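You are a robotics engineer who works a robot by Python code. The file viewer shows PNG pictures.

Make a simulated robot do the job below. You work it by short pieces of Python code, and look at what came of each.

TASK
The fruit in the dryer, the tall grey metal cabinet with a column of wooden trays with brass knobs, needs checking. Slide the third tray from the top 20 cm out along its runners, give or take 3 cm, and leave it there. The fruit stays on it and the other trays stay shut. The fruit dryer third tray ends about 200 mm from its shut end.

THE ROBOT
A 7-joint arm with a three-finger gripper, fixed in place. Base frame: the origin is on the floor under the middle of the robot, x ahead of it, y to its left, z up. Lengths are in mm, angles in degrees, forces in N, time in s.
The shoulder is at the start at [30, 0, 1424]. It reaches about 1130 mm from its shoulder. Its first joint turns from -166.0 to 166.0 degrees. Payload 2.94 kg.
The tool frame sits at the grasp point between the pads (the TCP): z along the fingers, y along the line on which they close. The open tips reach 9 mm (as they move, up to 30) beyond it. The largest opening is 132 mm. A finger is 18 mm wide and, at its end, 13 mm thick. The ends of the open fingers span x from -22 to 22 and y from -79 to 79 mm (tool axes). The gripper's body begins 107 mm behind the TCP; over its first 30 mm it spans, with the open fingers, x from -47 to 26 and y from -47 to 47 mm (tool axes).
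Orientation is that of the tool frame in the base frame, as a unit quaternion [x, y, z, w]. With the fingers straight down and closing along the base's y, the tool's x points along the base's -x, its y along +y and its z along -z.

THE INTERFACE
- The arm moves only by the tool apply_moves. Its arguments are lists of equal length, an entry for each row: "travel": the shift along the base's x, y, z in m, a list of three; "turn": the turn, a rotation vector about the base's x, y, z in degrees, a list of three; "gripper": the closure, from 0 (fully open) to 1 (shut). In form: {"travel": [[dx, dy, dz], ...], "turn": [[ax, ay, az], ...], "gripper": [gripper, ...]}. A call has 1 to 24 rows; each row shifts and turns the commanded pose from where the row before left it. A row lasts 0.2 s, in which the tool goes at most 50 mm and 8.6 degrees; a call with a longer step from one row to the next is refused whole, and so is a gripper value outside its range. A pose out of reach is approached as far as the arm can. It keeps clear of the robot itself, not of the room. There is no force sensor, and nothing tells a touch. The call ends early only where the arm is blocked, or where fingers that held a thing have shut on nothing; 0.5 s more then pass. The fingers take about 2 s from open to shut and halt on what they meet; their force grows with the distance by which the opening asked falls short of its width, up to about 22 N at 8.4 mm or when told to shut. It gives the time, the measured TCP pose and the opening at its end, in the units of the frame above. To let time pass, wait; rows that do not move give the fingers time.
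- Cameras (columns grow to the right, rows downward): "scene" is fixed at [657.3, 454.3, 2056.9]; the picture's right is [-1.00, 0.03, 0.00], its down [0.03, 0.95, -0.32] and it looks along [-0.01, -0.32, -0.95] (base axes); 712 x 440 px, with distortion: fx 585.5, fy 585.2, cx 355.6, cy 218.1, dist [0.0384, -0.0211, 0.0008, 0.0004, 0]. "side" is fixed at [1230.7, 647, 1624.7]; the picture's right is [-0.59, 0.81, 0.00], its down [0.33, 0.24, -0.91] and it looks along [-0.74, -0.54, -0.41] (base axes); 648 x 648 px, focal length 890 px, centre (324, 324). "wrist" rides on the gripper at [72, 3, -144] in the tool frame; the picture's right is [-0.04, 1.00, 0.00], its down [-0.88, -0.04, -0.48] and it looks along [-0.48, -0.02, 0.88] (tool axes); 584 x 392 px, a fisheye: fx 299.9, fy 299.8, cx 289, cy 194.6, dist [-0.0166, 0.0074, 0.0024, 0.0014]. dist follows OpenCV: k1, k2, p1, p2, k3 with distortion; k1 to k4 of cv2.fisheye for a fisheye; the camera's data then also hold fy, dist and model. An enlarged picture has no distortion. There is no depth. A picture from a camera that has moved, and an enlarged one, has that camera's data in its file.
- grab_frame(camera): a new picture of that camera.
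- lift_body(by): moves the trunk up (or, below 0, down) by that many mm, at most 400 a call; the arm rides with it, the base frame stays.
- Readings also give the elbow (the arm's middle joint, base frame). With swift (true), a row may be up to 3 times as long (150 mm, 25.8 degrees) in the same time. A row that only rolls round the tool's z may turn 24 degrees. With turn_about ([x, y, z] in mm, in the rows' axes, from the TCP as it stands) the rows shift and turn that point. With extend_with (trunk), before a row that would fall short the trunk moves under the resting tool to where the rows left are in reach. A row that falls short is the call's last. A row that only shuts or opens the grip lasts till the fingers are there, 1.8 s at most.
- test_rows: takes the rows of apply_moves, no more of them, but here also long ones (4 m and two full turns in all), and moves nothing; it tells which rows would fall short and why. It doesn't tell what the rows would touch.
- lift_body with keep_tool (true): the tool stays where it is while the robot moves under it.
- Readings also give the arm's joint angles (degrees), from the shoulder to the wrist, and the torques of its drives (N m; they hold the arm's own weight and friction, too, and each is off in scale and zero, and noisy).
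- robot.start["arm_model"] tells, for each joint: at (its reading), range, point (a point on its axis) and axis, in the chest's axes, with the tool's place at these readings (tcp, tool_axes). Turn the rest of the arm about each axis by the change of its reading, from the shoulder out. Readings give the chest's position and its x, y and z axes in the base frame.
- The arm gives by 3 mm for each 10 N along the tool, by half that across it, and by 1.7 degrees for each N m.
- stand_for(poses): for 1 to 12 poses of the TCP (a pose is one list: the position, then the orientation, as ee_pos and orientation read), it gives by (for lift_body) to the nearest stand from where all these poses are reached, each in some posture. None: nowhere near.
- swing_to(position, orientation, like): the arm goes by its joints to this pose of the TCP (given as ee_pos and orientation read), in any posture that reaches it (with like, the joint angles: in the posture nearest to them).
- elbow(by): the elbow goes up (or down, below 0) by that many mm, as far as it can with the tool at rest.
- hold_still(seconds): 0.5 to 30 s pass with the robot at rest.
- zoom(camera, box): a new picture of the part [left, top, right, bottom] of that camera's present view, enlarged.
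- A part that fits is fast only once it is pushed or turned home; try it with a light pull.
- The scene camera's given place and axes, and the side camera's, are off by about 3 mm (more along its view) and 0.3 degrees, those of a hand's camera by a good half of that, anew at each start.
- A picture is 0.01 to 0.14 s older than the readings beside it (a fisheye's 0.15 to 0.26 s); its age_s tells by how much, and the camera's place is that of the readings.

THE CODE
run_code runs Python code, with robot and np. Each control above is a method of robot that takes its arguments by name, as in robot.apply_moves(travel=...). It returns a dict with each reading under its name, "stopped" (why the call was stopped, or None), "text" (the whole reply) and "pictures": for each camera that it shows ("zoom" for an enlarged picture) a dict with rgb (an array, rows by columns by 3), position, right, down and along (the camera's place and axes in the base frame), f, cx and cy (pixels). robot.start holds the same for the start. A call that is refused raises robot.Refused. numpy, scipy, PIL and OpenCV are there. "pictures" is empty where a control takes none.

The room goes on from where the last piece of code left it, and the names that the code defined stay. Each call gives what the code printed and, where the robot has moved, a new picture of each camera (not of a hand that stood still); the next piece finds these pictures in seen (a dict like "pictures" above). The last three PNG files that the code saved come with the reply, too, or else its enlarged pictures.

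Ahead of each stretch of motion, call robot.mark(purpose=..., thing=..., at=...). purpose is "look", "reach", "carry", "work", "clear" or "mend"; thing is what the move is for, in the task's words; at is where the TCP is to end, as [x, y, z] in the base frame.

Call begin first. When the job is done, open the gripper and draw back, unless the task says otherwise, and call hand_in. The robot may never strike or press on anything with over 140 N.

Request:
begin()

```text
The code runs in /workdir/runs/start0.
time: 0.0
ee_pos: [464.9, 363.0, 1405.0]
orientation: [0.0, 1.0, -0.001, -0.001]
grip_width: 132.0
joint angles: [-39.8, 5.1, 25.2, 85.5, 0.0, 64.0, 39.7]
joint torques: [2.85, -20.85, -14.77, -11.8, -0.23, -0.53, 0.09]
elbow: [163.2, 109.3, 1820.9]
trunk travel left (down, up): [-487.0, 53.0]
chest position: [3.7, 4.1, 1423.6]
chest axes: [[1.0, 0.0002, -0.0035], [-0.0002, 1.0, -0.0034], [0.0035, 0.0034, 1.0]]
at 0 s; pictures: scene, wrist, side
```

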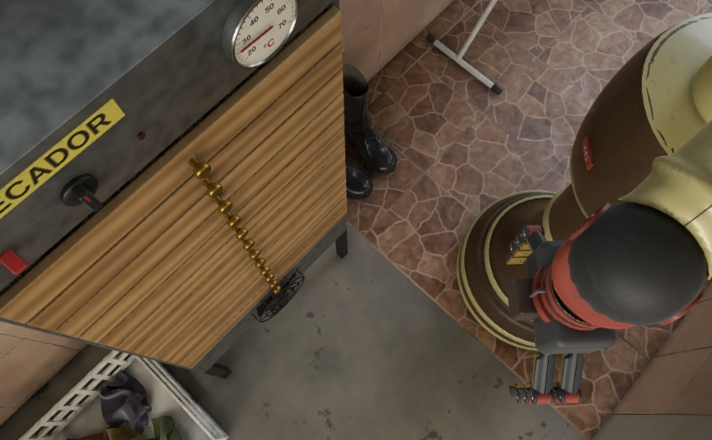

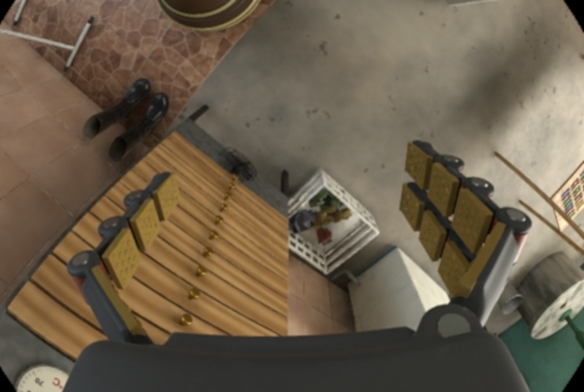

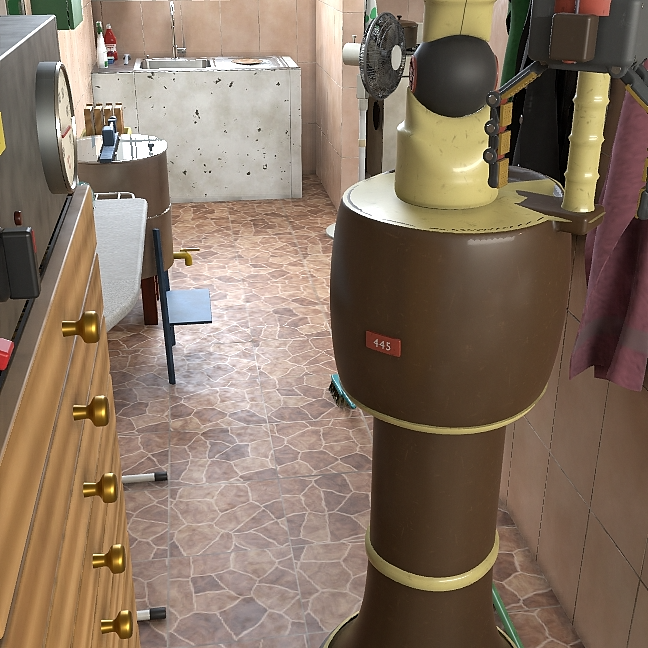

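```python
import cv2, json
from PIL import Image
print(robot.start.keys())
print(robot.start['text'])
print(robot.start['arm_model'])
for k,p in robot.start['pictures'].items():
    print(k,{a:b for a,b in p.items() if a!='rgb'})
z1=robot.zoom(camera='scene',box=[160,130,320,320])
z2=robot.zoom(camera='side',box=[0,280,200,648])
z3=robot.zoom(camera='wrist',box=[130,130,310,350])
for z in (z1,z2,z3):
    print({a:(b if a!='rgb' else b.shape) for a,b in z['pictures']['zoom'].items()})
```

```text
dict_keys(['stopped', 'text', 'time', 'ee_pos', 'orientation', 'grip_width', 'joint angles', 'joint torques', 'elbow', 'trunk travel left (down, up)', 'chest position', 'chest axes', 'pictures', 'arm_model'])
time: 0.0
ee_pos: [464.9, 363.0, 1405.0]
orientation: [0.0, 1.0, -0.001, -0.001]
grip_width: 132.0
joint angles: [-39.8, 5.1, 25.2, 85.5, 0.0, 64.0, 39.7]
joint torques: [2.85, -20.85, -14.77, -11.8, -0.23, -0.53, 0.09]
elbow: [163.2, 109.3, 1820.9]
trunk travel left (down, up): [-487.0, 53.0]
chest position: [3.7, 4.1, 1423.6]
chest axes: [[1.0, 0.0002, -0.0035], [-0.0002, 1.0, -0.0034], [0.0035, 0.0034, 1.0]]
{'at': [-39.76, 5.11, 25.15, 85.53, 0.01, 64.01, 39.74], 'range': [[-164.0, 164.0], [-84.0, 118.0], [-26.0, 95.0], [2.0, 147.0], [-164.0, 164.0], [-115.0, 115.0], [-172.0, 172.0]], 'point': [[25.7, -4.3, -176.8], [25.0, -4.9, 1.2], [39.6, 7.1, 224.0], [153.2, 101.6, 396.8], [258.6, 189.3, 377.5], [453.3, 351.3, 256.6], [453.8, 351.7, 186.6]], 'axis': [[0.0035, 0.0034, -1.0], [-0.6396, 0.7687, 0.0004], [-0.6396, 0.7687, 0.0004], [-0.6396, 0.7687, 0.0004], [0.6937, 0.5773, -0.4307], [-0.6395, 0.7688, 0.0006], [0.0059, 0.0057, -1.0]], 'slides': [False, False, False, False, False, False, False], 'tcp': [454.9, 352.9, -11.4], 'tool_axes': [[-1.0, -0.0002, -0.0059], [-0.0002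, 1.0, 0.0057], [0.0059, 0.0057, -1.0]]}
scene {'position': array([ 657.3,  454.3, 2056.9]), 'right': array([-0.9995,  0.0317,  0.    ]), 'down': array([ 0.0301,  0.9482, -0.3162]), 'along': array([-0.01  , -0.3161, -0.9487]), 'f': 585.5, 'cx': 355.6, 'cy': 218.1, 'fy': 585.2, 'dist': array([ 0.0384, -0.0211,  0.0008,  0.0004,  0.    ]), 'model': 'radial', 'age_s': 0.119}
wrist {'position': array([ 393.1,  366.2, 1548.8]), 'right': array([ 4.320e-02,  9.991e-01, -8.000e-04]), 'down': array([ 0.8789, -0.0376,  0.4754]), 'along': array([ 0.4749, -0.0212, -0.8798]), 'f': 299.9, 'cx': 289.0, 'cy': 194.6, 'fy': 299.8, 'dist': array([-0.0166,  0.0074,  0.0024,  0.0014]), 'model': 'fisheye', 'age_s': 0.188}
side {'position': array([1230.7,  647. , 1624.7]), 'right': array([-0.5916,  0.8062,  0.    ]), 'down': array([ 0.3301,  0.2422, -0.9123]), 'along': array([-0.7355, -0.5397, -0.4094]), 'f': 890.2, 'cx': 324.0, 'cy': 324.0, 'age_s': 0.118}
{'position': array([ 657.3,  454.3, 2056.9]), 'right': array([-0.9995,  0.0317,  0.    ]), 'down': array([ 0.0301,  0.9482, -0.3162]), 'along': array([-0.01  , -0.3161, -0.9487]), 'f': 1365.1, 'cx': 624.6, 'cy': 205.3, 'age_s': 0.119, 'rgb': (443, 712, 3)}
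{'position': array([1230.7,  647. , 1624.7]), 'right': array([-0.5916,  0.8062,  0.    ]), 'down': array([ 0.3301,  0.2422, -0.9123]), 'along': array([-0.7355, -0.5397, -0.4094]), 'f': 1567.5, 'cx': 570.5, 'cy': 77.5, 'age_s': 0.118, 'rgb': (648, 648, 3)}
{'position': array([ 393.1,  366.2, 1548.8]), 'right': array([ 4.320e-02,  9.991e-01, -8.000e-04]), 'down': array([ 0.8789, -0.0376,  0.4754]), 'along': array([ 0.4749, -0.0212, -0.8798]), 'f': 655.8, 'cx': 483.1, 'cy': 159.8, 'age_s': 0.188, 'rgb': (584, 584, 3)}
at 0 s; pictures: 002_zoom.png, 003_zoom.png, 004_zoom.png
```

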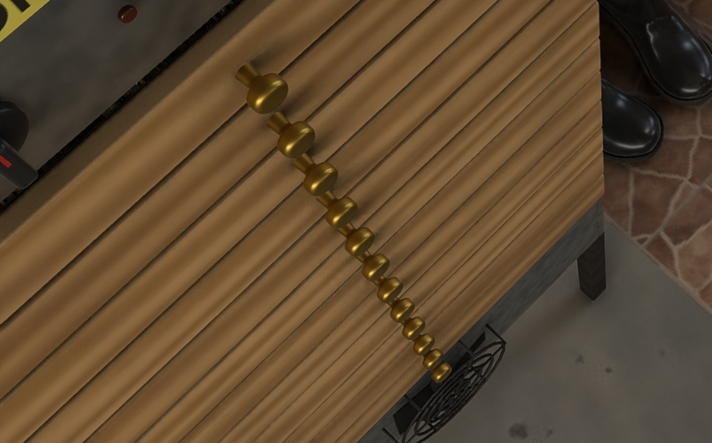

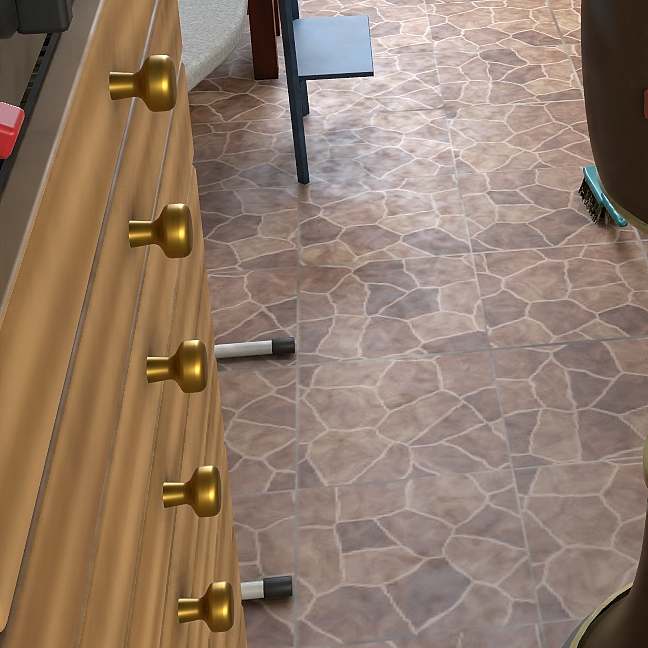

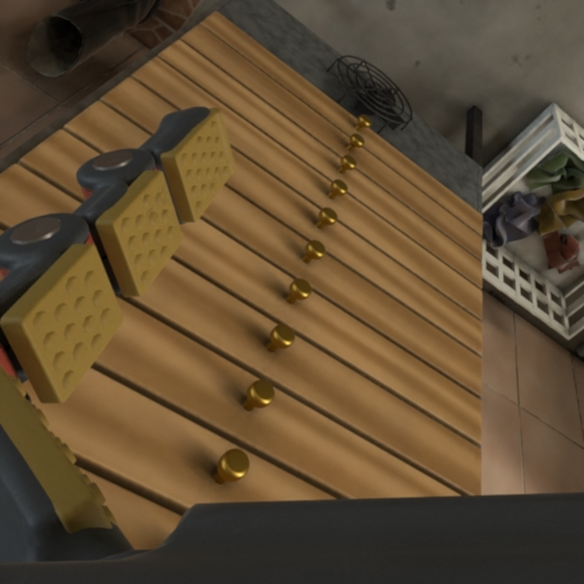

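```python
def ray(p,u,v):
    if 'dist' in p:
        K=np.array([[p['f'],0,p['cx']],[0,p['fy'],p['cy']],[0,0,1]])
        pt=np.array([[[u,v]]],float)
        if p['model']=='fisheye': x,y=cv2.fisheye.undistortPoints(pt,K,np.array(p['dist'])).ravel()
        else: x,y=cv2.undistortPoints(pt,K,np.array(p['dist'])).ravel()
    else: x,y=(u-p['cx'])/p['f'],(v-p['cy'])/p['f']
    d=p['right']*x+p['down']*y+p['along']
    return np.array(p['position'],float),d/np.linalg.norm(d)
def tri(rs):
    A=np.zeros((3,3));b=np.zeros(3)
    for o,d in rs:
        M=np.eye(3)-np.outer(d,d);A+=M;b+=M@o
    X=np.linalg.solve(A,b)
    return X,[round(float(np.linalg.norm(np.cross(X-o,d))),1) for o,d in rs]
def proj(p,X):
    d=np.array(X)-p['position'];c=np.array([d@p['right'],d@p['down'],d@p['along']])
    if 'dist' in p:
        K=np.array([[p['f'],0,p['cx']],[0,p['fy'],p['cy']],[0,0,1]])
        if p['model']=='fisheye': return cv2.fisheye.projectPoints(c.reshape(1,1,3),np.zeros(3),np.zeros(3),K,np.array(p['dist']))[0].ravel()
        return cv2.projectPoints(c.reshape(1,1,3),np.zeros(3),np.zeros(3),K,np.array(p['dist']))[0].ravel()
    return np.array([p['cx']+p['f']*c[0]/c[2],p['cy']+p['f']*c[1]/c[2]])
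np.set_printoptions(precision=3,suppress=True)
P1,P2,P3=[z['pictures']['zoom'] for z in (z1,z2,z3)]
s=[(267,93),(296,139),(321,178),(342,212),(360,242),(376,268),(390,291),(402,311),(414,329),(425,346),(434,360),(441,373)]
d=[(158,82),(176,231),(191,366),(206,491),(219,607)]
w=[None,None,(233,465),(260,393),(282,336),(300,289),(315,250),(328,216),(339,187),(348,162),(357,141),(364,122)]
for i in range(12):
    rs=[ray(P1,*s[i])]
    if i<5: rs.append(ray(P2,*d[i]))
    if w[i]: rs.append(ray(P3,*w[i]))
    print(i+1,*tri(rs))
z4=robot.zoom(camera='scene',box=[175,145,255,215])
z5=robot.zoom(camera='side',box=[50,440,158,548])
z6=robot.zoom(camera='scene',box=[0,0,360,400])
```

```text
1 [ 847.121  147.714 1351.734] [1.1, 1.1]
2 [ 847.206  147.574 1279.525] [1.4, 1.4]
3 [ 846.684  146.563 1206.13 ] [1.9, 1.1, 1.3]
4 [ 846.552  146.442 1133.92 ] [2.3, 1.3, 1.6]
5 [ 846.917  146.653 1062.115] [2.2, 1.2, 1.6]
6 [850.582 144.554 983.495] [0.4, 0.4]
7 [850.9   144.716 911.333] [0.3, 0.3]
8 [852.27  143.879 835.533] [0.6, 0.6]
9 [851.901 143.866 762.723] [0.8, 0.8]
10 [851.09  144.159 691.291] [0.2, 0.2]
11 [851.125 144.872 621.971] [1.1, 1.1]
12 [853.287 143.563 546.459] [1.1, 1.1]
at 0 s; pictures: 005_zoom.png, 006_zoom.png, 007_zoom.png
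```

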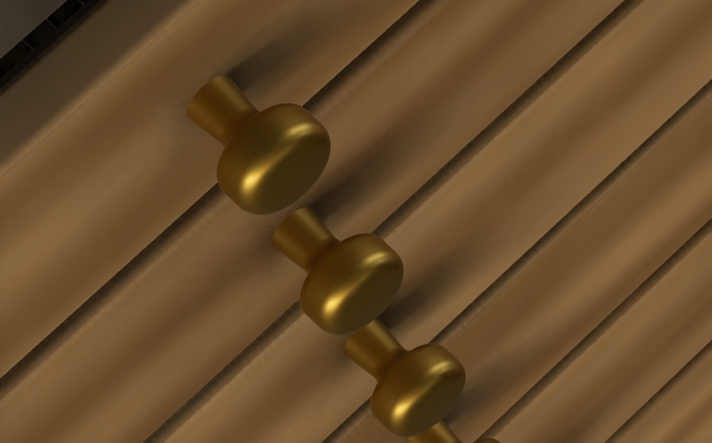

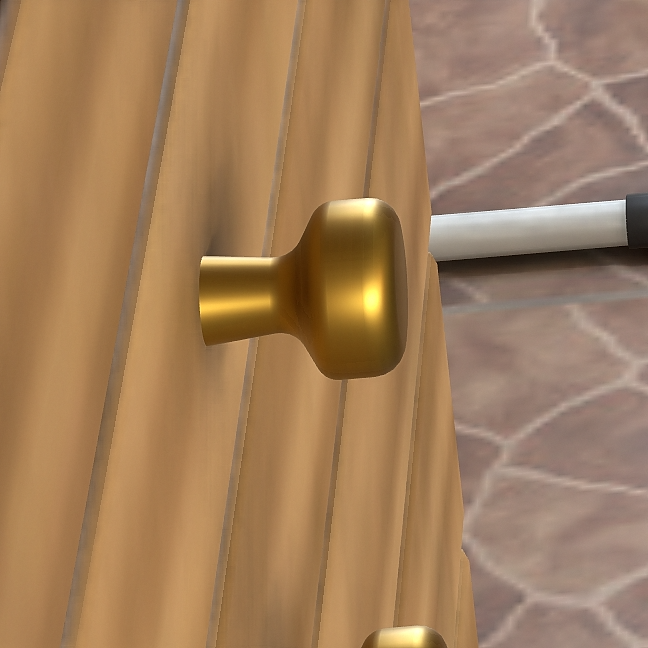

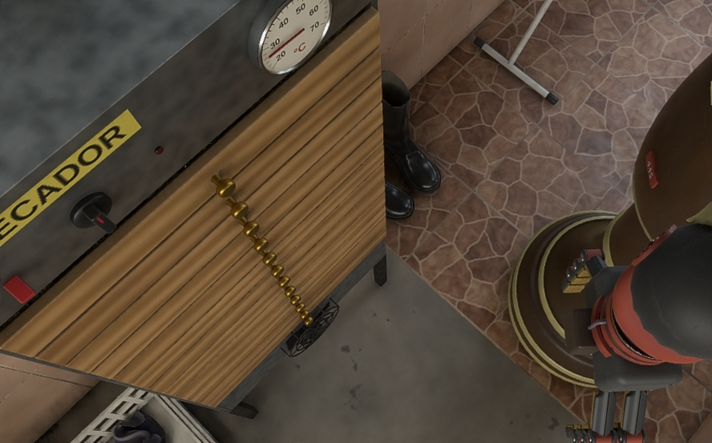

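```python
P4,P5,P6=[z['pictures']['zoom'] for z in (z4,z5,z6)]
def atz(p,u,v,z):
    o,d=ray(p,u,v);return o+d*(z-o[2])/d[2]
for nm,P in (('P1',P1),('P4',P4),('P6',P6),('P3',P3)):
    g=cv2.cvtColor(P['rgb'],cv2.COLOR_RGB2GRAY)
    L=cv2.createLineSegmentDetector().detect(g)[0].reshape(-1,4)
    out=[]
    for l in L:
        ln=np.hypot(l[2]-l[0],l[3]-l[1])
        if ln>90:
            a=atz(P,l[0],l[1],1200);b=atz(P,l[2],l[3],1200)
            an=np.degrees(np.arctan2(*(b-a)[[1,0]]))%180
            if 30<an<55: out.append((round(an,1),int(ln)))
    print(nm,np.median([o[0] for o in out]),[(float(a),b) for a,b in sorted(out)])
print(tri([ray(P4,208,98),ray(P2,110,86)]))
print(tri([ray(P4,274,159),ray(P2,160,82)]))
print(tri([ray(P4,418,390),ray(P5,358,289),ray(P3,233,465)]))
print(tri([ray(P4,361,338),ray(P5,203,300)]))
z7=robot.zoom(camera='side',box=[0,150,220,450])
z8=robot.zoom(camera='side',box=[440,0,648,240])
z9=robot.zoom(camera='scene',box=[480,200,640,420])
```

```text
P1 45.0 [(43.7, 137), (43.9, 127), (44.1, 150), (44.2, 211), (44.3, 94), (44.4, 177), (44.4, 215), (44.4, 227), (44.6, 105), (44.6, 135), (44.6, 155), (44.6, 170), (44.6, 219), (44.7, 91), (44.7, 166), (44.7, 209), (44.8, 111), (44.8, 114), (44.8, 134), (44.8, 141), (44.8, 230), (44.8, 375), (44.9, 94), (44.9, 104), (44.9, 133), (44.9, 187), (44.9, 187), (44.9, 198), (44.9, 237), (44.9, 243), (45.0, 94), (45.0, 129), (45.0, 176), (45.0, 181), (45.0, 237), (45.0, 282), (45.0, 285), (45.0, 326), (45.0, 336), (45.0, 366), (45.1, 92), (45.1, 106), (45.1, 110), (45.1, 115), (45.1, 135), (45.1, 214), (45.1, 227), (45.1, 255), (45.1, 283), (45.1, 304), (45.1, 326), (45.1, 331), (45.1, 335), (45.1, 375), (45.1, 385), (45.2, 126), (45.2, 178), (45.2, 264), (45.2, 268), (45.3, 114), (46.1, 92)]
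P4 45.1 [(45.0, 144), (45.0, 148), (45.0, 292), (45.0, 375), (45.0, 387), (45.1, 157), (45.1, 211), (45.1, 326), (45.1, 344), (45.2, 137), (45.2, 305), (45.4, 116), (45.7, 129)]
P6 44.5 [(43.0, 126), (43.4, 102), (43.5, 107), (43.6, 134), (43.6, 168), (43.7, 106), (43.7, 151), (43.7, 151), (43.8, 112), (43.8, 159), (43.9, 123), (43.9, 135), (43.9, 135), (44.0, 121), (44.1, 93), (44.1, 133), (44.1, 155), (44.1, 158), (44.2, 119), (44.2, 172), (44.2, 195), (44.2, 226), (44.3, 142), (44.3, 169), (44.4, 90), (44.4, 133), (44.5, 108), (44.5, 136), (44.5, 162), (44.6, 135), (44.7, 173), (44.8, 139), (44.8, 183), (44.9, 115), (44.9, 138), (44.9, 158), (44.9, 185), (44.9, 219), (45.0, 115), (45.0, 141), (45.0, 184), (45.0, 241), (45.0, 245), (45.0, 309), (45.0, 503), (45.1, 164), (45.1, 174), (45.1, 227), (45.1, 493), (45.2, 100), (45.2, 105), (45.2, 130), (45.2, 136)]
P3 45.0 [(44.1, 169), (44.4, 156), (44.5, 113), (44.6, 106), (44.7, 114), (44.7, 117), (44.7, 117), (44.7, 164), (44.8, 130), (44.8, 130), (44.8, 146), (44.8, 162), (44.8, 164), (44.8, 197), (44.8, 198), (44.9, 112), (44.9, 278), (44.9, 403), (45.0, 92), (45.0, 107), (45.0, 111), (45.0, 112), (45.0, 112), (45.0, 126), (45.0, 129), (45.0, 140), (45.0, 164), (45.0, 187), (45.0, 198), (45.0, 202), (45.0, 212), (45.0, 213), (45.0, 215), (45.0, 288), (45.0, 359), (45.1, 100), (45.1, 109), (45.2, 177)]
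(array([ 861.269,  133.789, 1351.365]), [1.2, 1.2])
(array([ 846.717,  148.256, 1351.812]), [1.3, 1.3])
(array([ 846.57 ,  147.075, 1206.175]), [2.3, 1.5, 1.2])
(array([ 861.7  ,  134.099, 1208.641]), [1.4, 1.4])
at 0 s; pictures: 008_zoom.png, 009_zoom.png, 010_zoom.png
```

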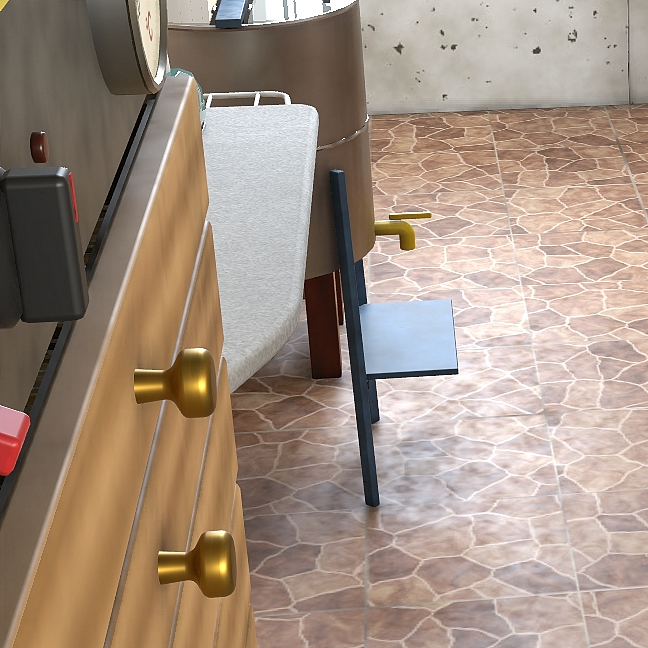

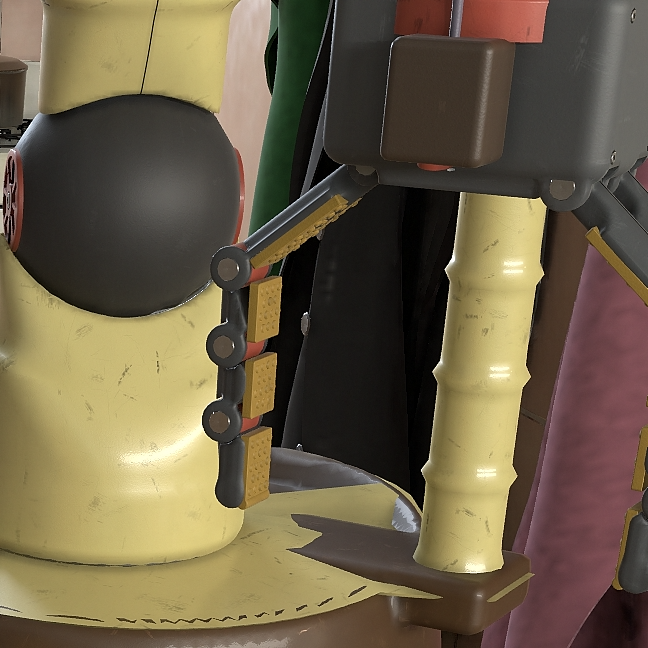

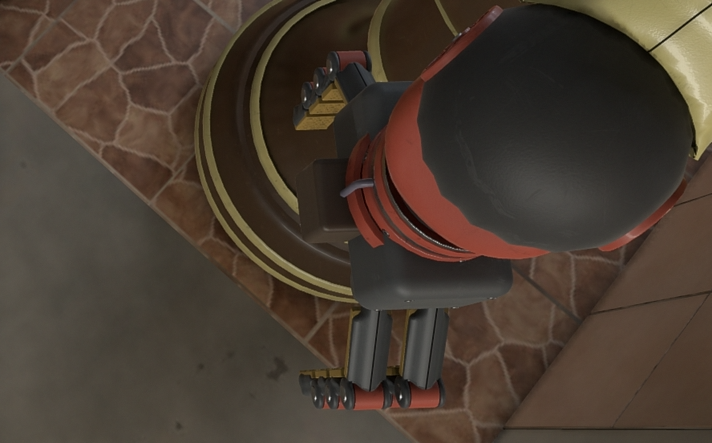

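```python
from scipy.spatial.transform import Rotation as Rot
n=np.array([-1,1,0])/2**.5; t=np.array([1,1,0])/2**.5; up=np.array([0,0,1.])
K3=np.array([847.0,147.0,1206.3])
Rg=Rot.from_matrix(np.c_[-up,t,-n])
p0=np.array(robot.start['ee_pos']);R0=Rot.from_quat(robot.start['orientation'])
grasp=K3+n*15; pre=K3+n*75
rv=(Rg*R0.inv()).as_rotvec(degrees=True);print(rv,np.linalg.norm(rv))
def prof(N,a=3,b=3):
    v=np.ones(N)
    for i in range(a): v[i]=(i+1)/(a+1)
    for i in range(b): v[-1-i]=min(v[-1-i],(i+1)/(b+1))
    return np.r_[0,np.cumsum(v)/v.sum()]
N=16;S=prof(N)
c=pre+n*110
pts=np.array([(1-s)**2*p0+2*s*(1-s)*c+s*s*pre for s in S])
trav=(np.diff(pts,axis=0)/1000).tolist()
turn=np.outer(np.diff(S),rv).tolist()
grip=(S[1:]*0.55).tolist()
print(np.linalg.norm(trav,axis=1),np.linalg.norm(turn,axis=1))
r=robot.test_rows(travel=trav+[list(-n*.06),list(n*.2),list(n*.08)],turn=turn+[[0,0,0]]*3,gripper=grip+[.55]*3)
print(r['text'])
q=list(Rg.as_quat())
print(robot.stand_for(poses=[list(x)+q for x in (pre,grasp,grasp+n*200,grasp+n*280)])['text'])
```

```text
[-35.132 -85.056 -35.062] 98.47906451282898
[0.013 0.025 0.036 0.045 0.042 0.039 0.036 0.034 0.031 0.028 0.025 0.023
 0.021 0.014 0.009 0.004] [1.894 3.788 5.681 7.575 7.575 7.575 7.575 7.575 7.575 7.575 7.575 7.575
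 7.575 5.681 3.788 1.894]
every row is in reach
by: -200.0
at 0 s; pictures: scene, wrist, side
```

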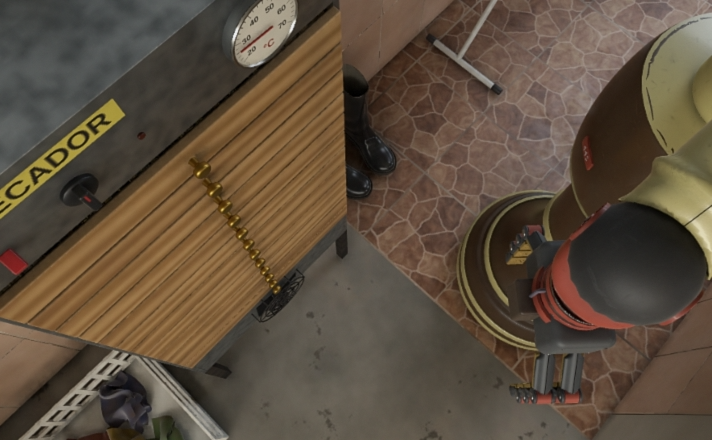

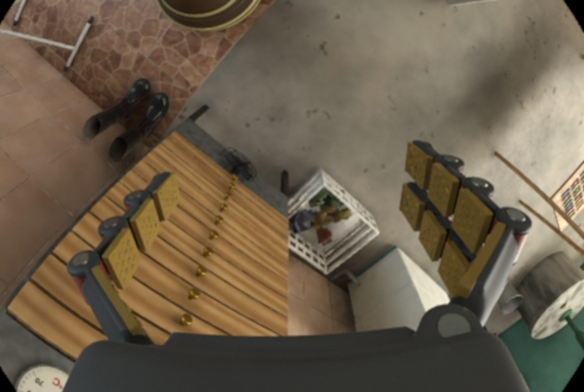

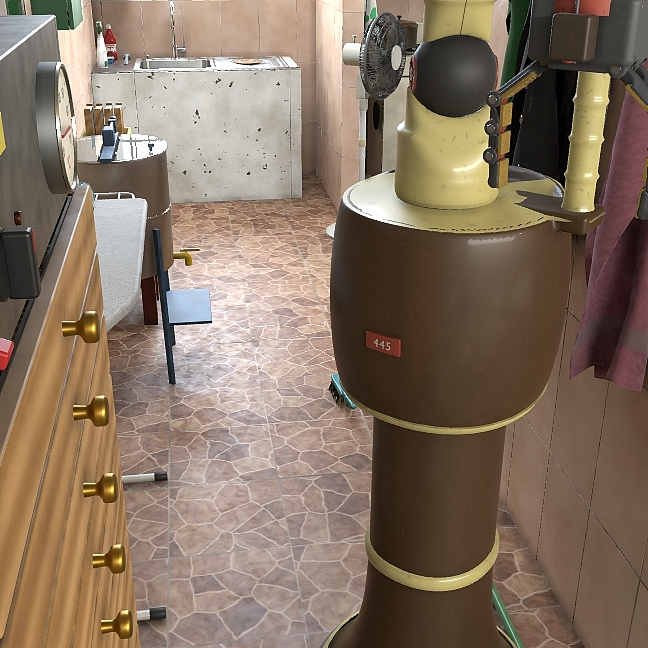

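```python
from scipy.optimize import least_squares
M=robot.start['arm_model'];CP=np.array(robot.start['chest position']);CA=np.array(robot.start['chest axes']).T
def fk(qq,dz=0):
    R=np.eye(3);p=np.zeros(3);js=[]
    for i in range(7):
        a=np.array(M['axis'][i]);a=a/np.linalg.norm(a);pt=np.array(M['point'][i])
        js.append(CP+[0,0,dz]+CA@(R@pt+p))
        Ri=Rot.from_rotvec(a*np.radians(qq[i]-M['at'][i])).as_matrix()
        p=p+R@(pt-Ri@pt);R=R@Ri
    return CP+[0,0,dz]+CA@(R@np.array(M['tcp'])+p),CA@R@np.array(M['tool_axes']).T,js
lo,hi=np.array(M['range']).T
def ik(p,R,q0,dz=0):
    def f(qq):
        a,b,_=fk(qq,dz)
        return np.r_[a-p,5*(Rot.from_matrix(b)*R.inv()).as_rotvec(degrees=True),0.05*(qq-q0)]
    r=least_squares(f,q0,bounds=(lo,hi));return r.x,np.linalg.norm(r.fun[:6])
for dz in (0,-200):
    qq=np.array(M['at'])
    path=[(p,Rot.from_rotvec(rv*s,degrees=True)*R0) for p,s in zip(pts,S)]+[(grasp+n*d,Rg) for d in (0,50,100,150,200,240,280)]
    for i,(p,R) in enumerate(path):
        qq,e=ik(p,R,qq,dz)
        if i%4==0 or i>15: print(dz,i,qq.round(0),round(e,2),fk(qq,dz)[2][3].round(0))
for x in (pre,grasp,grasp+n*200,grasp+n*280):
    print(robot.stand_for(poses=[list(x)+q])['text'])
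```

```text
0 0 [-40.   7.  25.  84.  -0.  64.  40.] 0.0 [ 166.  114. 1815.]
0 4 [-39.  10.  30.  83. -21.  50.  58.] 0.01 [ 198.  136. 1787.]
0 8 [-38.  19.  43.  72. -64.  49. 103.] 0.02 [ 256.  180. 1702.]
0 12 [-37.  37.  48.  54. -90.  68. 132.] 0.01 [ 319.  214. 1579.]
0 16 [-34.  52.  45.  42. -98.  83. 140.] 0.0 [ 355.  220. 1491.]
0 17 [ -29.   55.   43.   39. -102.   79.  138.] 0.0 [ 376.  195. 1482.]
0 18 [-33.  53.  45.  41. -99.  82. 139.] 0.0 [ 358.  216. 1490.]
0 19 [-37.  51.  46.  43. -96.  85. 140.] 0.0 [ 340.  237. 1495.]
0 20 [-42.  51.  46.  44. -93.  88. 141.] 0.0 [ 320.  258. 1498.]
0 21 [-46.  50.  47.  44. -89.  90. 141.] 0.0 [ 300.  278. 1499.]
0 22 [-49.  51.  46.  43. -87.  93. 141.] 0.0 [ 284.  294. 1498.]
0 23 [-52.  51.  46.  43. -84.  95. 140.] 0.0 [ 267.  309. 1495.]
-200 0 [-40.   9.  13.  69.  -0.  89.  40.] 0.03 [ 148.   99. 1638.]
-200 4 [-39.   8.  18.  74. -17.  73.  50.] 0.01 [ 161.  106. 1627.]
-200 8 [-38.  12.  29.  75. -52.  59.  83.] 0.01 [ 204.  139. 1585.]
-200 12 [-37.  23.  38.  66. -85.  69. 117.] 0.01 [ 272.  180. 1503.]
-200 16 [-34.  34.  39.  57. -97.  82. 130.] 0.0 [ 319.  196. 1437.]
-200 17 [ -29.   36.   37.   54. -100.   78.  129.] 0.0 [ 341.  175. 1428.]
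-200 18 [-33.  34.  39.  57. -97.  81. 130.] 0.0 [ 323.  193. 1436.]
-200 19 [-37.  33.  39.  58. -95.  84. 130.] 0.0 [ 304.  210. 1441.]
-200 20 [-42.  32.  40.  59. -92.  87. 131.] 0.0 [ 286.  228. 1444.]
-200 21 [-46.  32.  40.  59. -90.  91. 131.] 0.0 [ 268.  245. 1445.]
-200 22 [-49.  32.  40.  59. -87.  93. 131.] 0.0 [ 254.  260. 1444.]
-200 23 [-52.  33.  39.  58. -85.  96. 130.] 0.0 [ 240.  274. 1441.]
by: -200.0
by: -200.0
by: -100.0
by: -100.0
at 0 s; pictures: scene, wrist, side
```

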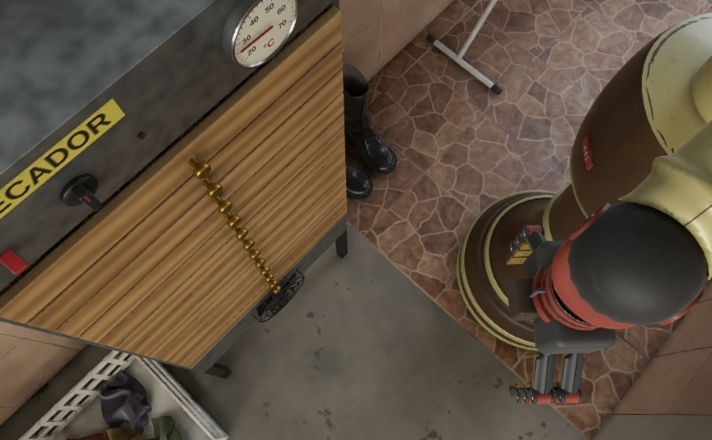

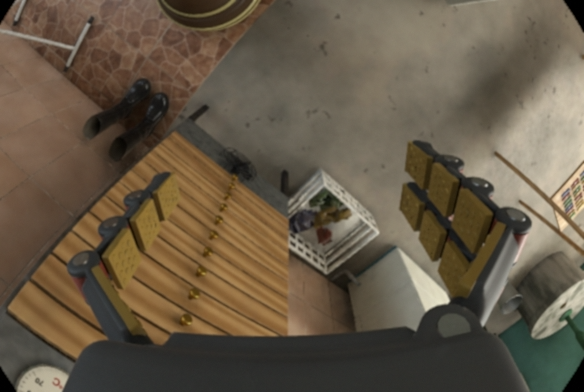

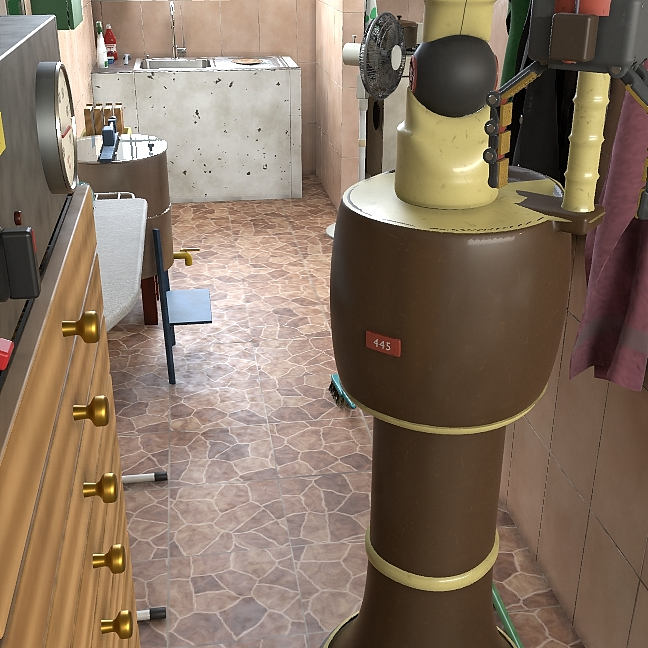

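```python
robot.mark(purpose='reach',thing='knob of the third tray from the top',at=pre.tolist())
r=robot.apply_moves(travel=trav,turn=turn,gripper=grip)
print(r['text']);print(pre,(Rot.from_quat(r['orientation'])*Rg.inv()).as_rotvec(degrees=True))
```

```text
time: 4.6
ee_pos: [791.2, 197.8, 1207.0]
orientation: [0.268, 0.653, -0.27, 0.654]
grip_width: 60.5
joint angles: [-34.1, 49.3, 46.5, 44.8, -98.7, 83.2, 141.4]
joint torques: [2.55, -31.49, -15.47, -9.9, -1.75, 2.4, 0.27]
elbow: [349.3, 218.6, 1507.7]
joints allow a turn about the tool's z of: [40.0, -320.0]
trunk travel left (down, up): [-487.0, 53.0]
chest position: [8.6, 4.2, 1422.6]
chest axes: [[1.0, 0.0, -0.0056], [0.0, 1.0, -0.0039], [0.0056, 0.0039, 1.0]]
[ 793.967  200.033 1206.3  ] [-0.181 -0.013  0.253]
at 5 s; pictures: scene, wrist, side
```

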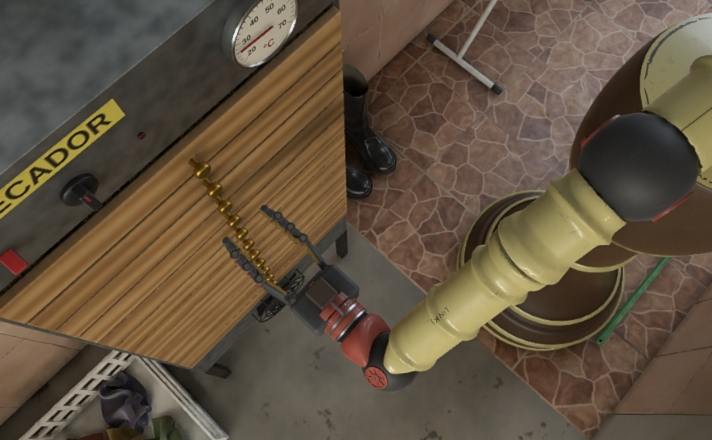

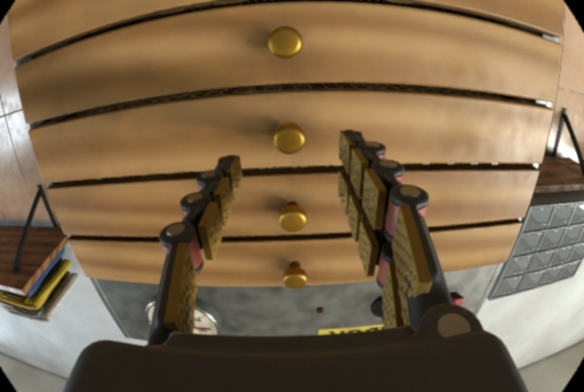

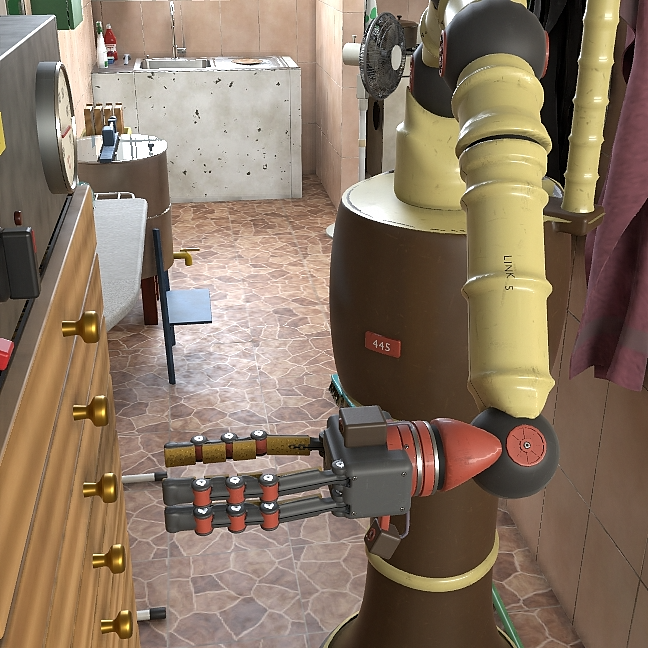

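```python
za=robot.zoom(camera='wrist',box=[200,90,380,300]);zb=robot.zoom(camera='side',box=[70,410,230,570]);zc=robot.zoom(camera='scene',box=[200,180,310,270])
A,B,C=[z['pictures']['zoom'] for z in (za,zb,zc)]
print(za['text'])
pe=np.array(r['ee_pos'])
for P in (A,B,C):
    print(proj(P,K3),proj(P,K3+8*n),proj(P,pe-n*29-t*30),proj(P,pe-n*29+t*30))
```

```text
2.57 times; it has an f, cx and cy of its own
[298.633 148.623] [299.012 157.498] [163.297 217.496] [410.864 207.766]
[151.002 319.292] [191.693 315.797] [386.4  206.22] [383.671 372.792]
[213.615 134.074] [231.041 150.575] [393.247 155.309] [252.61 289.76]
at 5 s; pictures: 021_zoom.png, 022_zoom.png, 023_zoom.png
```

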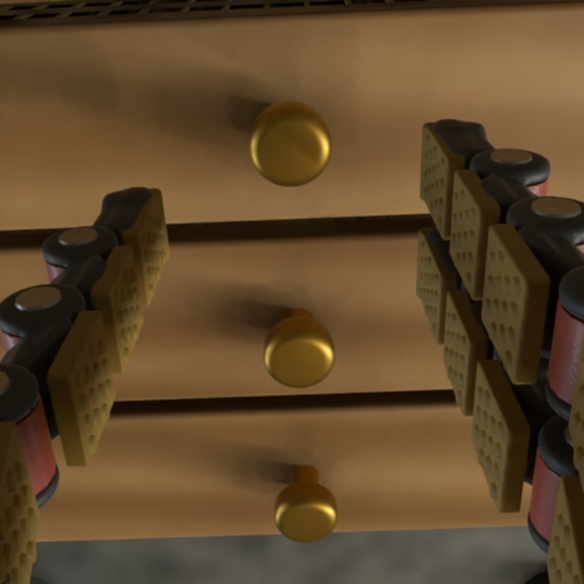

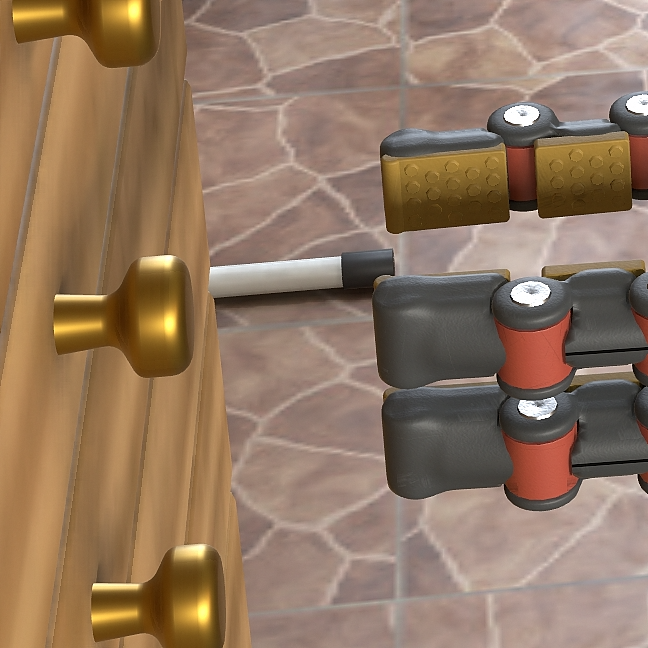

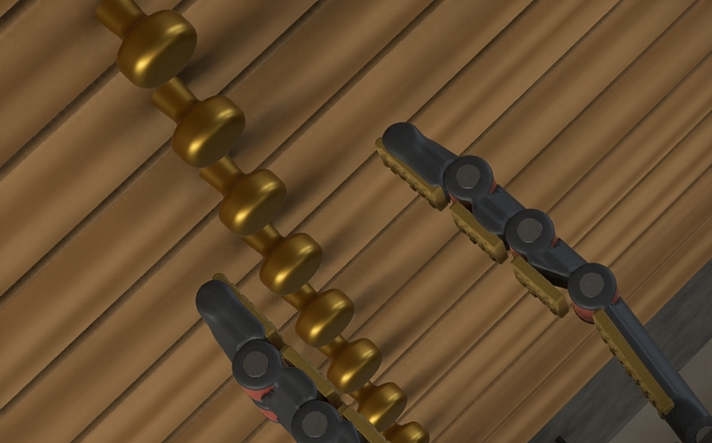

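```python
F=np.array([n,t,up])
f1,e1=tri([ray(B,384,156),ray(C,378,142)]);f2,e2=tri([ray(B,378,276),ray(C,220,273)])
k,e3=tri([ray(B,156,316),ray(C,209,131)]);k2,e4=tri([ray(B,156,316),ray(C,209,131),ray(A,290.5,143.5)])
for x,e in ((f1,e1),(f2,e2),(k,e3),(k2,e4),(K3,0)): print(F@(x-pe),e)
```

```text
[-29.403 -27.636  14.261] [1.0, 1.0]
[-29.244  35.076  26.366] [1.2, 1.2]
[-75.288   4.184   0.968] [1.2, 1.2]
[-76.054   2.295  -1.399] [1.6, 2.0, 1.3]
[-75.378   3.536  -0.7  ] 0
at 5 s; pictures: none, as the robot has not moved
```

```python
goal=pe-n*61-up*3.5
robot.mark(purpose='reach',thing='knob of the third tray from the top',at=goal.tolist())
S=prof(5,2,2);dS=np.diff(S)
tr=np.outer(dS,-n*.061)+np.outer([.3,.4,.3,0,0],-up*.0035)
r=robot.apply_moves(travel=tr.tolist(),turn=[[0,0,0]]*5,gripper=[.58,.61,.64,.67,.67])
print(r['text']);print(F@(np.array(r['ee_pos'])-goal))
za=robot.zoom(camera='wrist',box=[200,90,380,300]);zb=robot.zoom(camera='side',box=[70,410,230,570]);zc=robot.zoom(camera='scene',box=[180,160,290,250])
```

```text
time: 6.1
ee_pos: [835.5, 154.3, 1203.2]
orientation: [0.267, 0.654, -0.273, 0.653]
grip_width: 43.6
joint angles: [-29.1, 52.4, 44.5, 42.0, -102.3, 79.8, 140.0]
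joint torques: [2.73, -31.97, -15.86, -9.46, -1.88, 2.14, 0.37]
elbow: [375.5, 191.5, 1489.9]
joints allow a turn about the tool's z of: [40.0, -320.0]
trunk travel left (down, up): [-487.0, 53.0]
chest position: [7.9, 5.9, 1422.7]
chest axes: [[1.0, 0.0, -0.0061], [0.0, 1.0, -0.0037], [0.0061, 0.0037, 1.0]]
[-1.084  0.566 -0.3  ]
at 6 s; pictures: scene, wrist, side, 025_zoom.png, 026_zoom.png, 027_zoom.png
```

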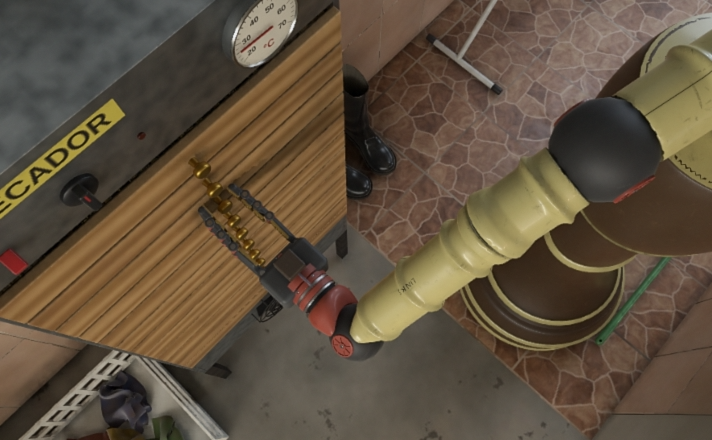

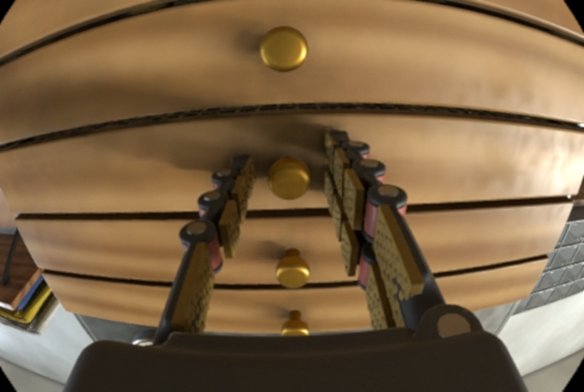

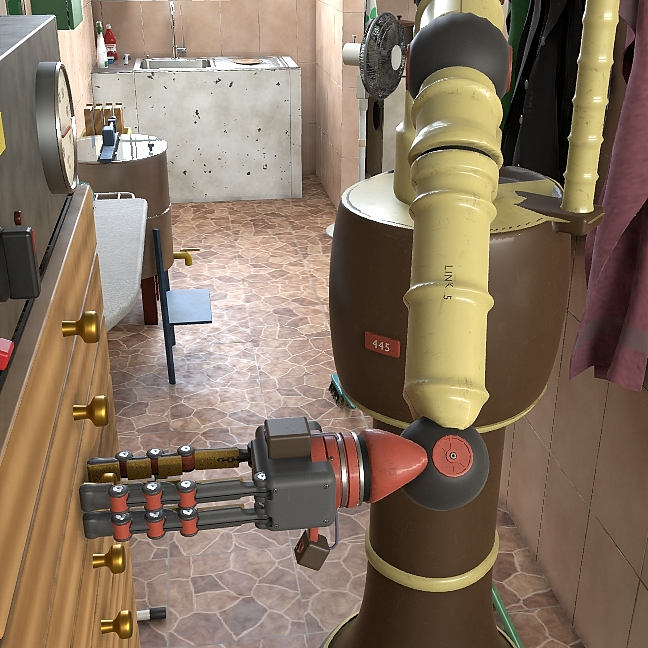

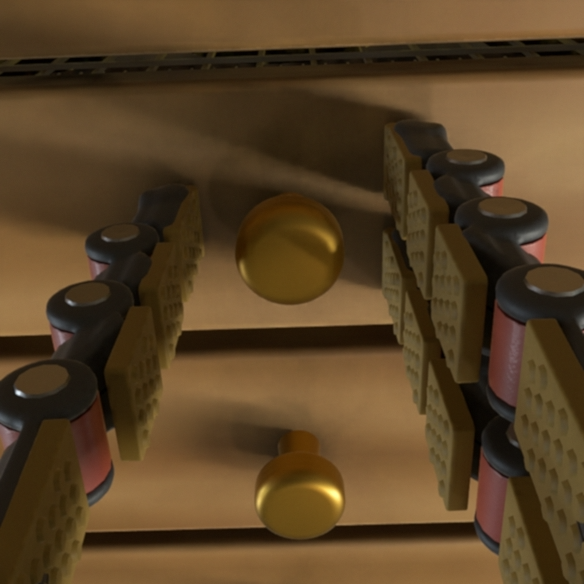

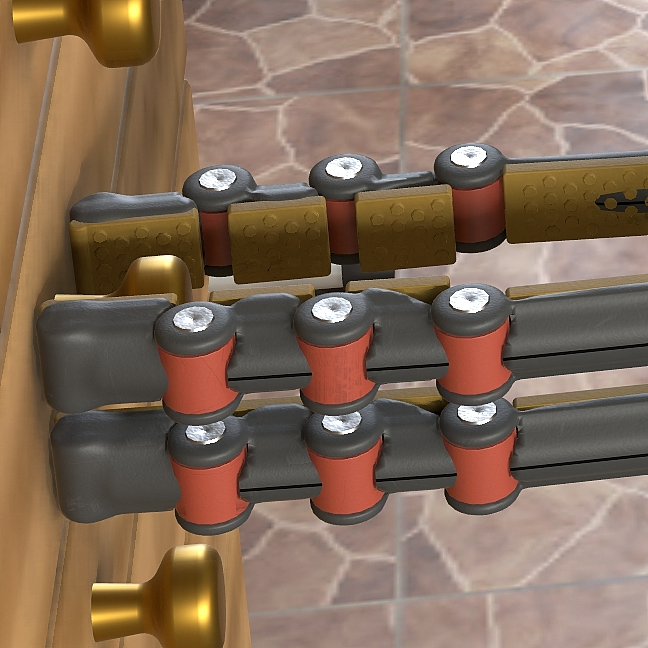

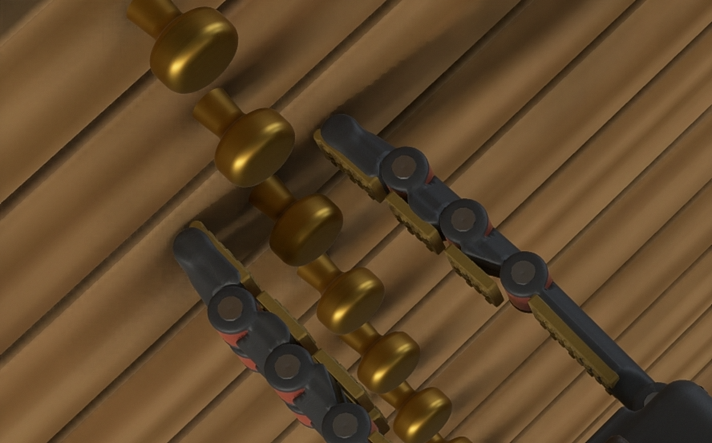

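```python
robot.mark(purpose='reach',thing='knob of the third tray from the top',at=list(r['ee_pos']))
r=robot.apply_moves(travel=[[0,0,0]],turn=[[0,0,0]],gripper=[1])
print(r['text']);pg=np.array(r['ee_pos'])
za=robot.zoom(camera='wrist',box=[200,90,380,300]);zc=robot.zoom(camera='scene',box=[180,160,290,250])
```

```text
time: 7.7
ee_pos: [835.5, 154.0, 1203.6]
orientation: [0.271, 0.651, -0.274, 0.654]
grip_width: 22.8
joint angles: [-29.1, 52.5, 44.5, 41.9, -102.4, 80.0, 140.2]
joint torques: [0.32, -31.48, -15.67, -10.46, -1.58, 2.74, 0.21]
elbow: [375.5, 191.5, 1489.9]
joints allow a turn about the tool's z of: [40.0, -320.0]
trunk travel left (down, up): [-487.0, 53.0]
chest position: [8.1, 5.6, 1422.7]
chest axes: [[1.0, -0.0001, -0.0063], [0.0, 1.0, -0.0035], [0.0063, 0.0035, 1.0]]
at 8 s; pictures: scene, wrist, side, 030_zoom.png, 031_zoom.png
```

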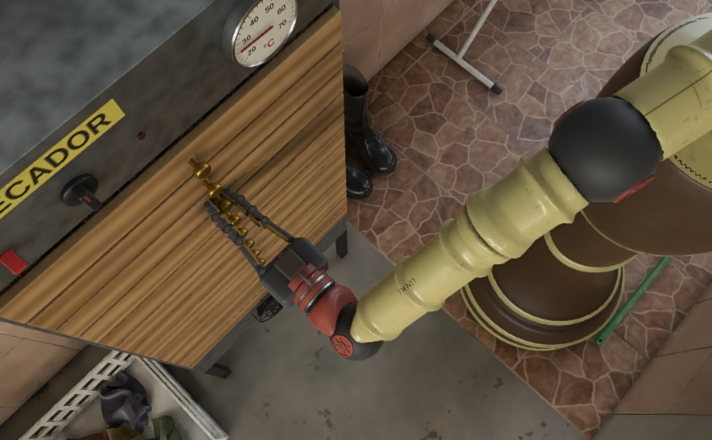

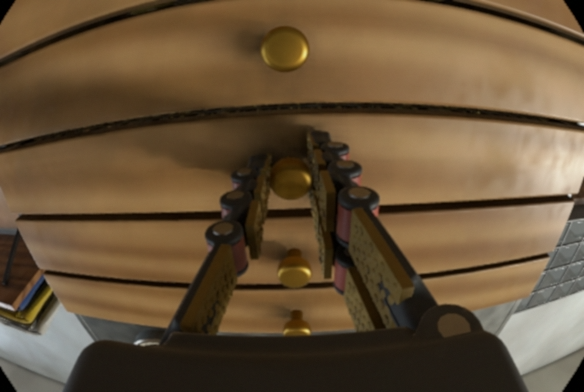

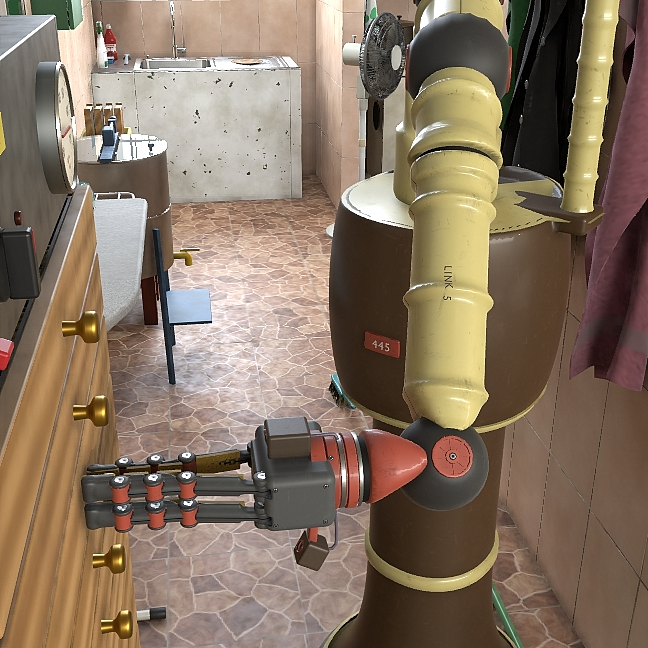

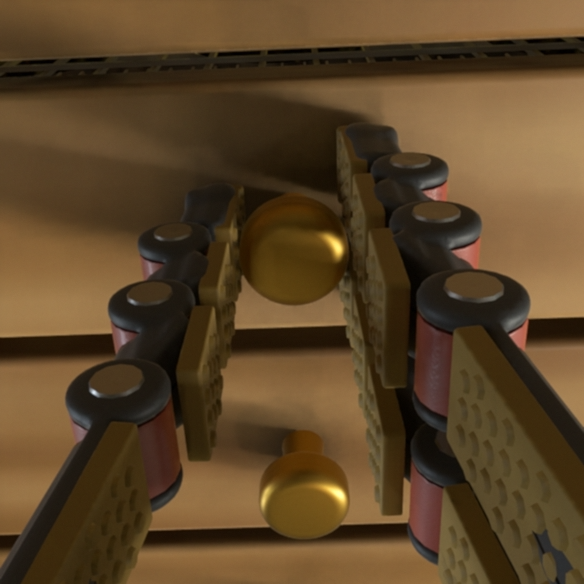

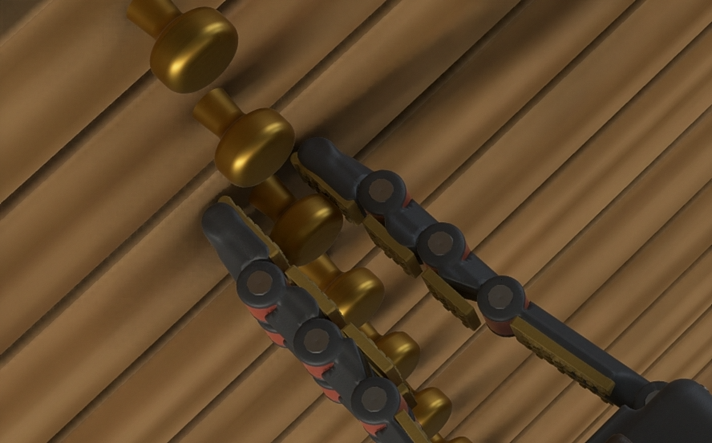

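```python
robot.mark(purpose='work',thing='third tray from the top',at=(pg+n*200).tolist())
N=18;dS=np.diff(prof(N,4,4))
r=robot.apply_moves(travel=np.outer(dS,n*.200).tolist(),turn=[[0,0,0]]*N,gripper=[1]*N)
print(r['text']);print(F@(np.array(r['ee_pos'])-pg))
u,v=proj(robot.start['pictures']['side'],K3+n*200);bs=[int(u-80),int(v-80),int(u+80),int(v+80)]
u,v=proj(robot.start['pictures']['scene'],K3+n*200);bc=[int(u-60),int(v-45),int(u+60),int(v+45)]
zb=robot.zoom(camera='side',box=bs);zc=robot.zoom(camera='scene',box=bc)
for z in (zb,zc): print(proj(z['pictures']['zoom'],k+n*200))
```

```text
time: 11.8
ee_pos: [692.5, 297.4, 1202.6]
orientation: [0.27, 0.651, -0.273, 0.655]
grip_width: 22.8
joint angles: [-45.7, 48.1, 48.1, 45.9, -89.5, 90.8, 142.3]
joint torques: [-0.27, -33.3, -15.64, -9.71, -2.83, 3.02, 0.39]
elbow: [300.3, 275.6, 1506.4]
joints allow a turn about the tool's z of: [30.0, -320.0]
trunk travel left (down, up): [-487.0, 53.0]
chest position: [6.7, 7.3, 1423.5]
chest axes: [[1.0, 0.0, -0.0051], [-0.0001, 1.0, -0.0046], [0.0051, 0.0046, 1.0]]
[202.515   0.283  -1.   ]
[327.439 319.002]
[354.72  223.583]
at 12 s; pictures: scene, wrist, side, 034_zoom.png, 035_zoom.png
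```

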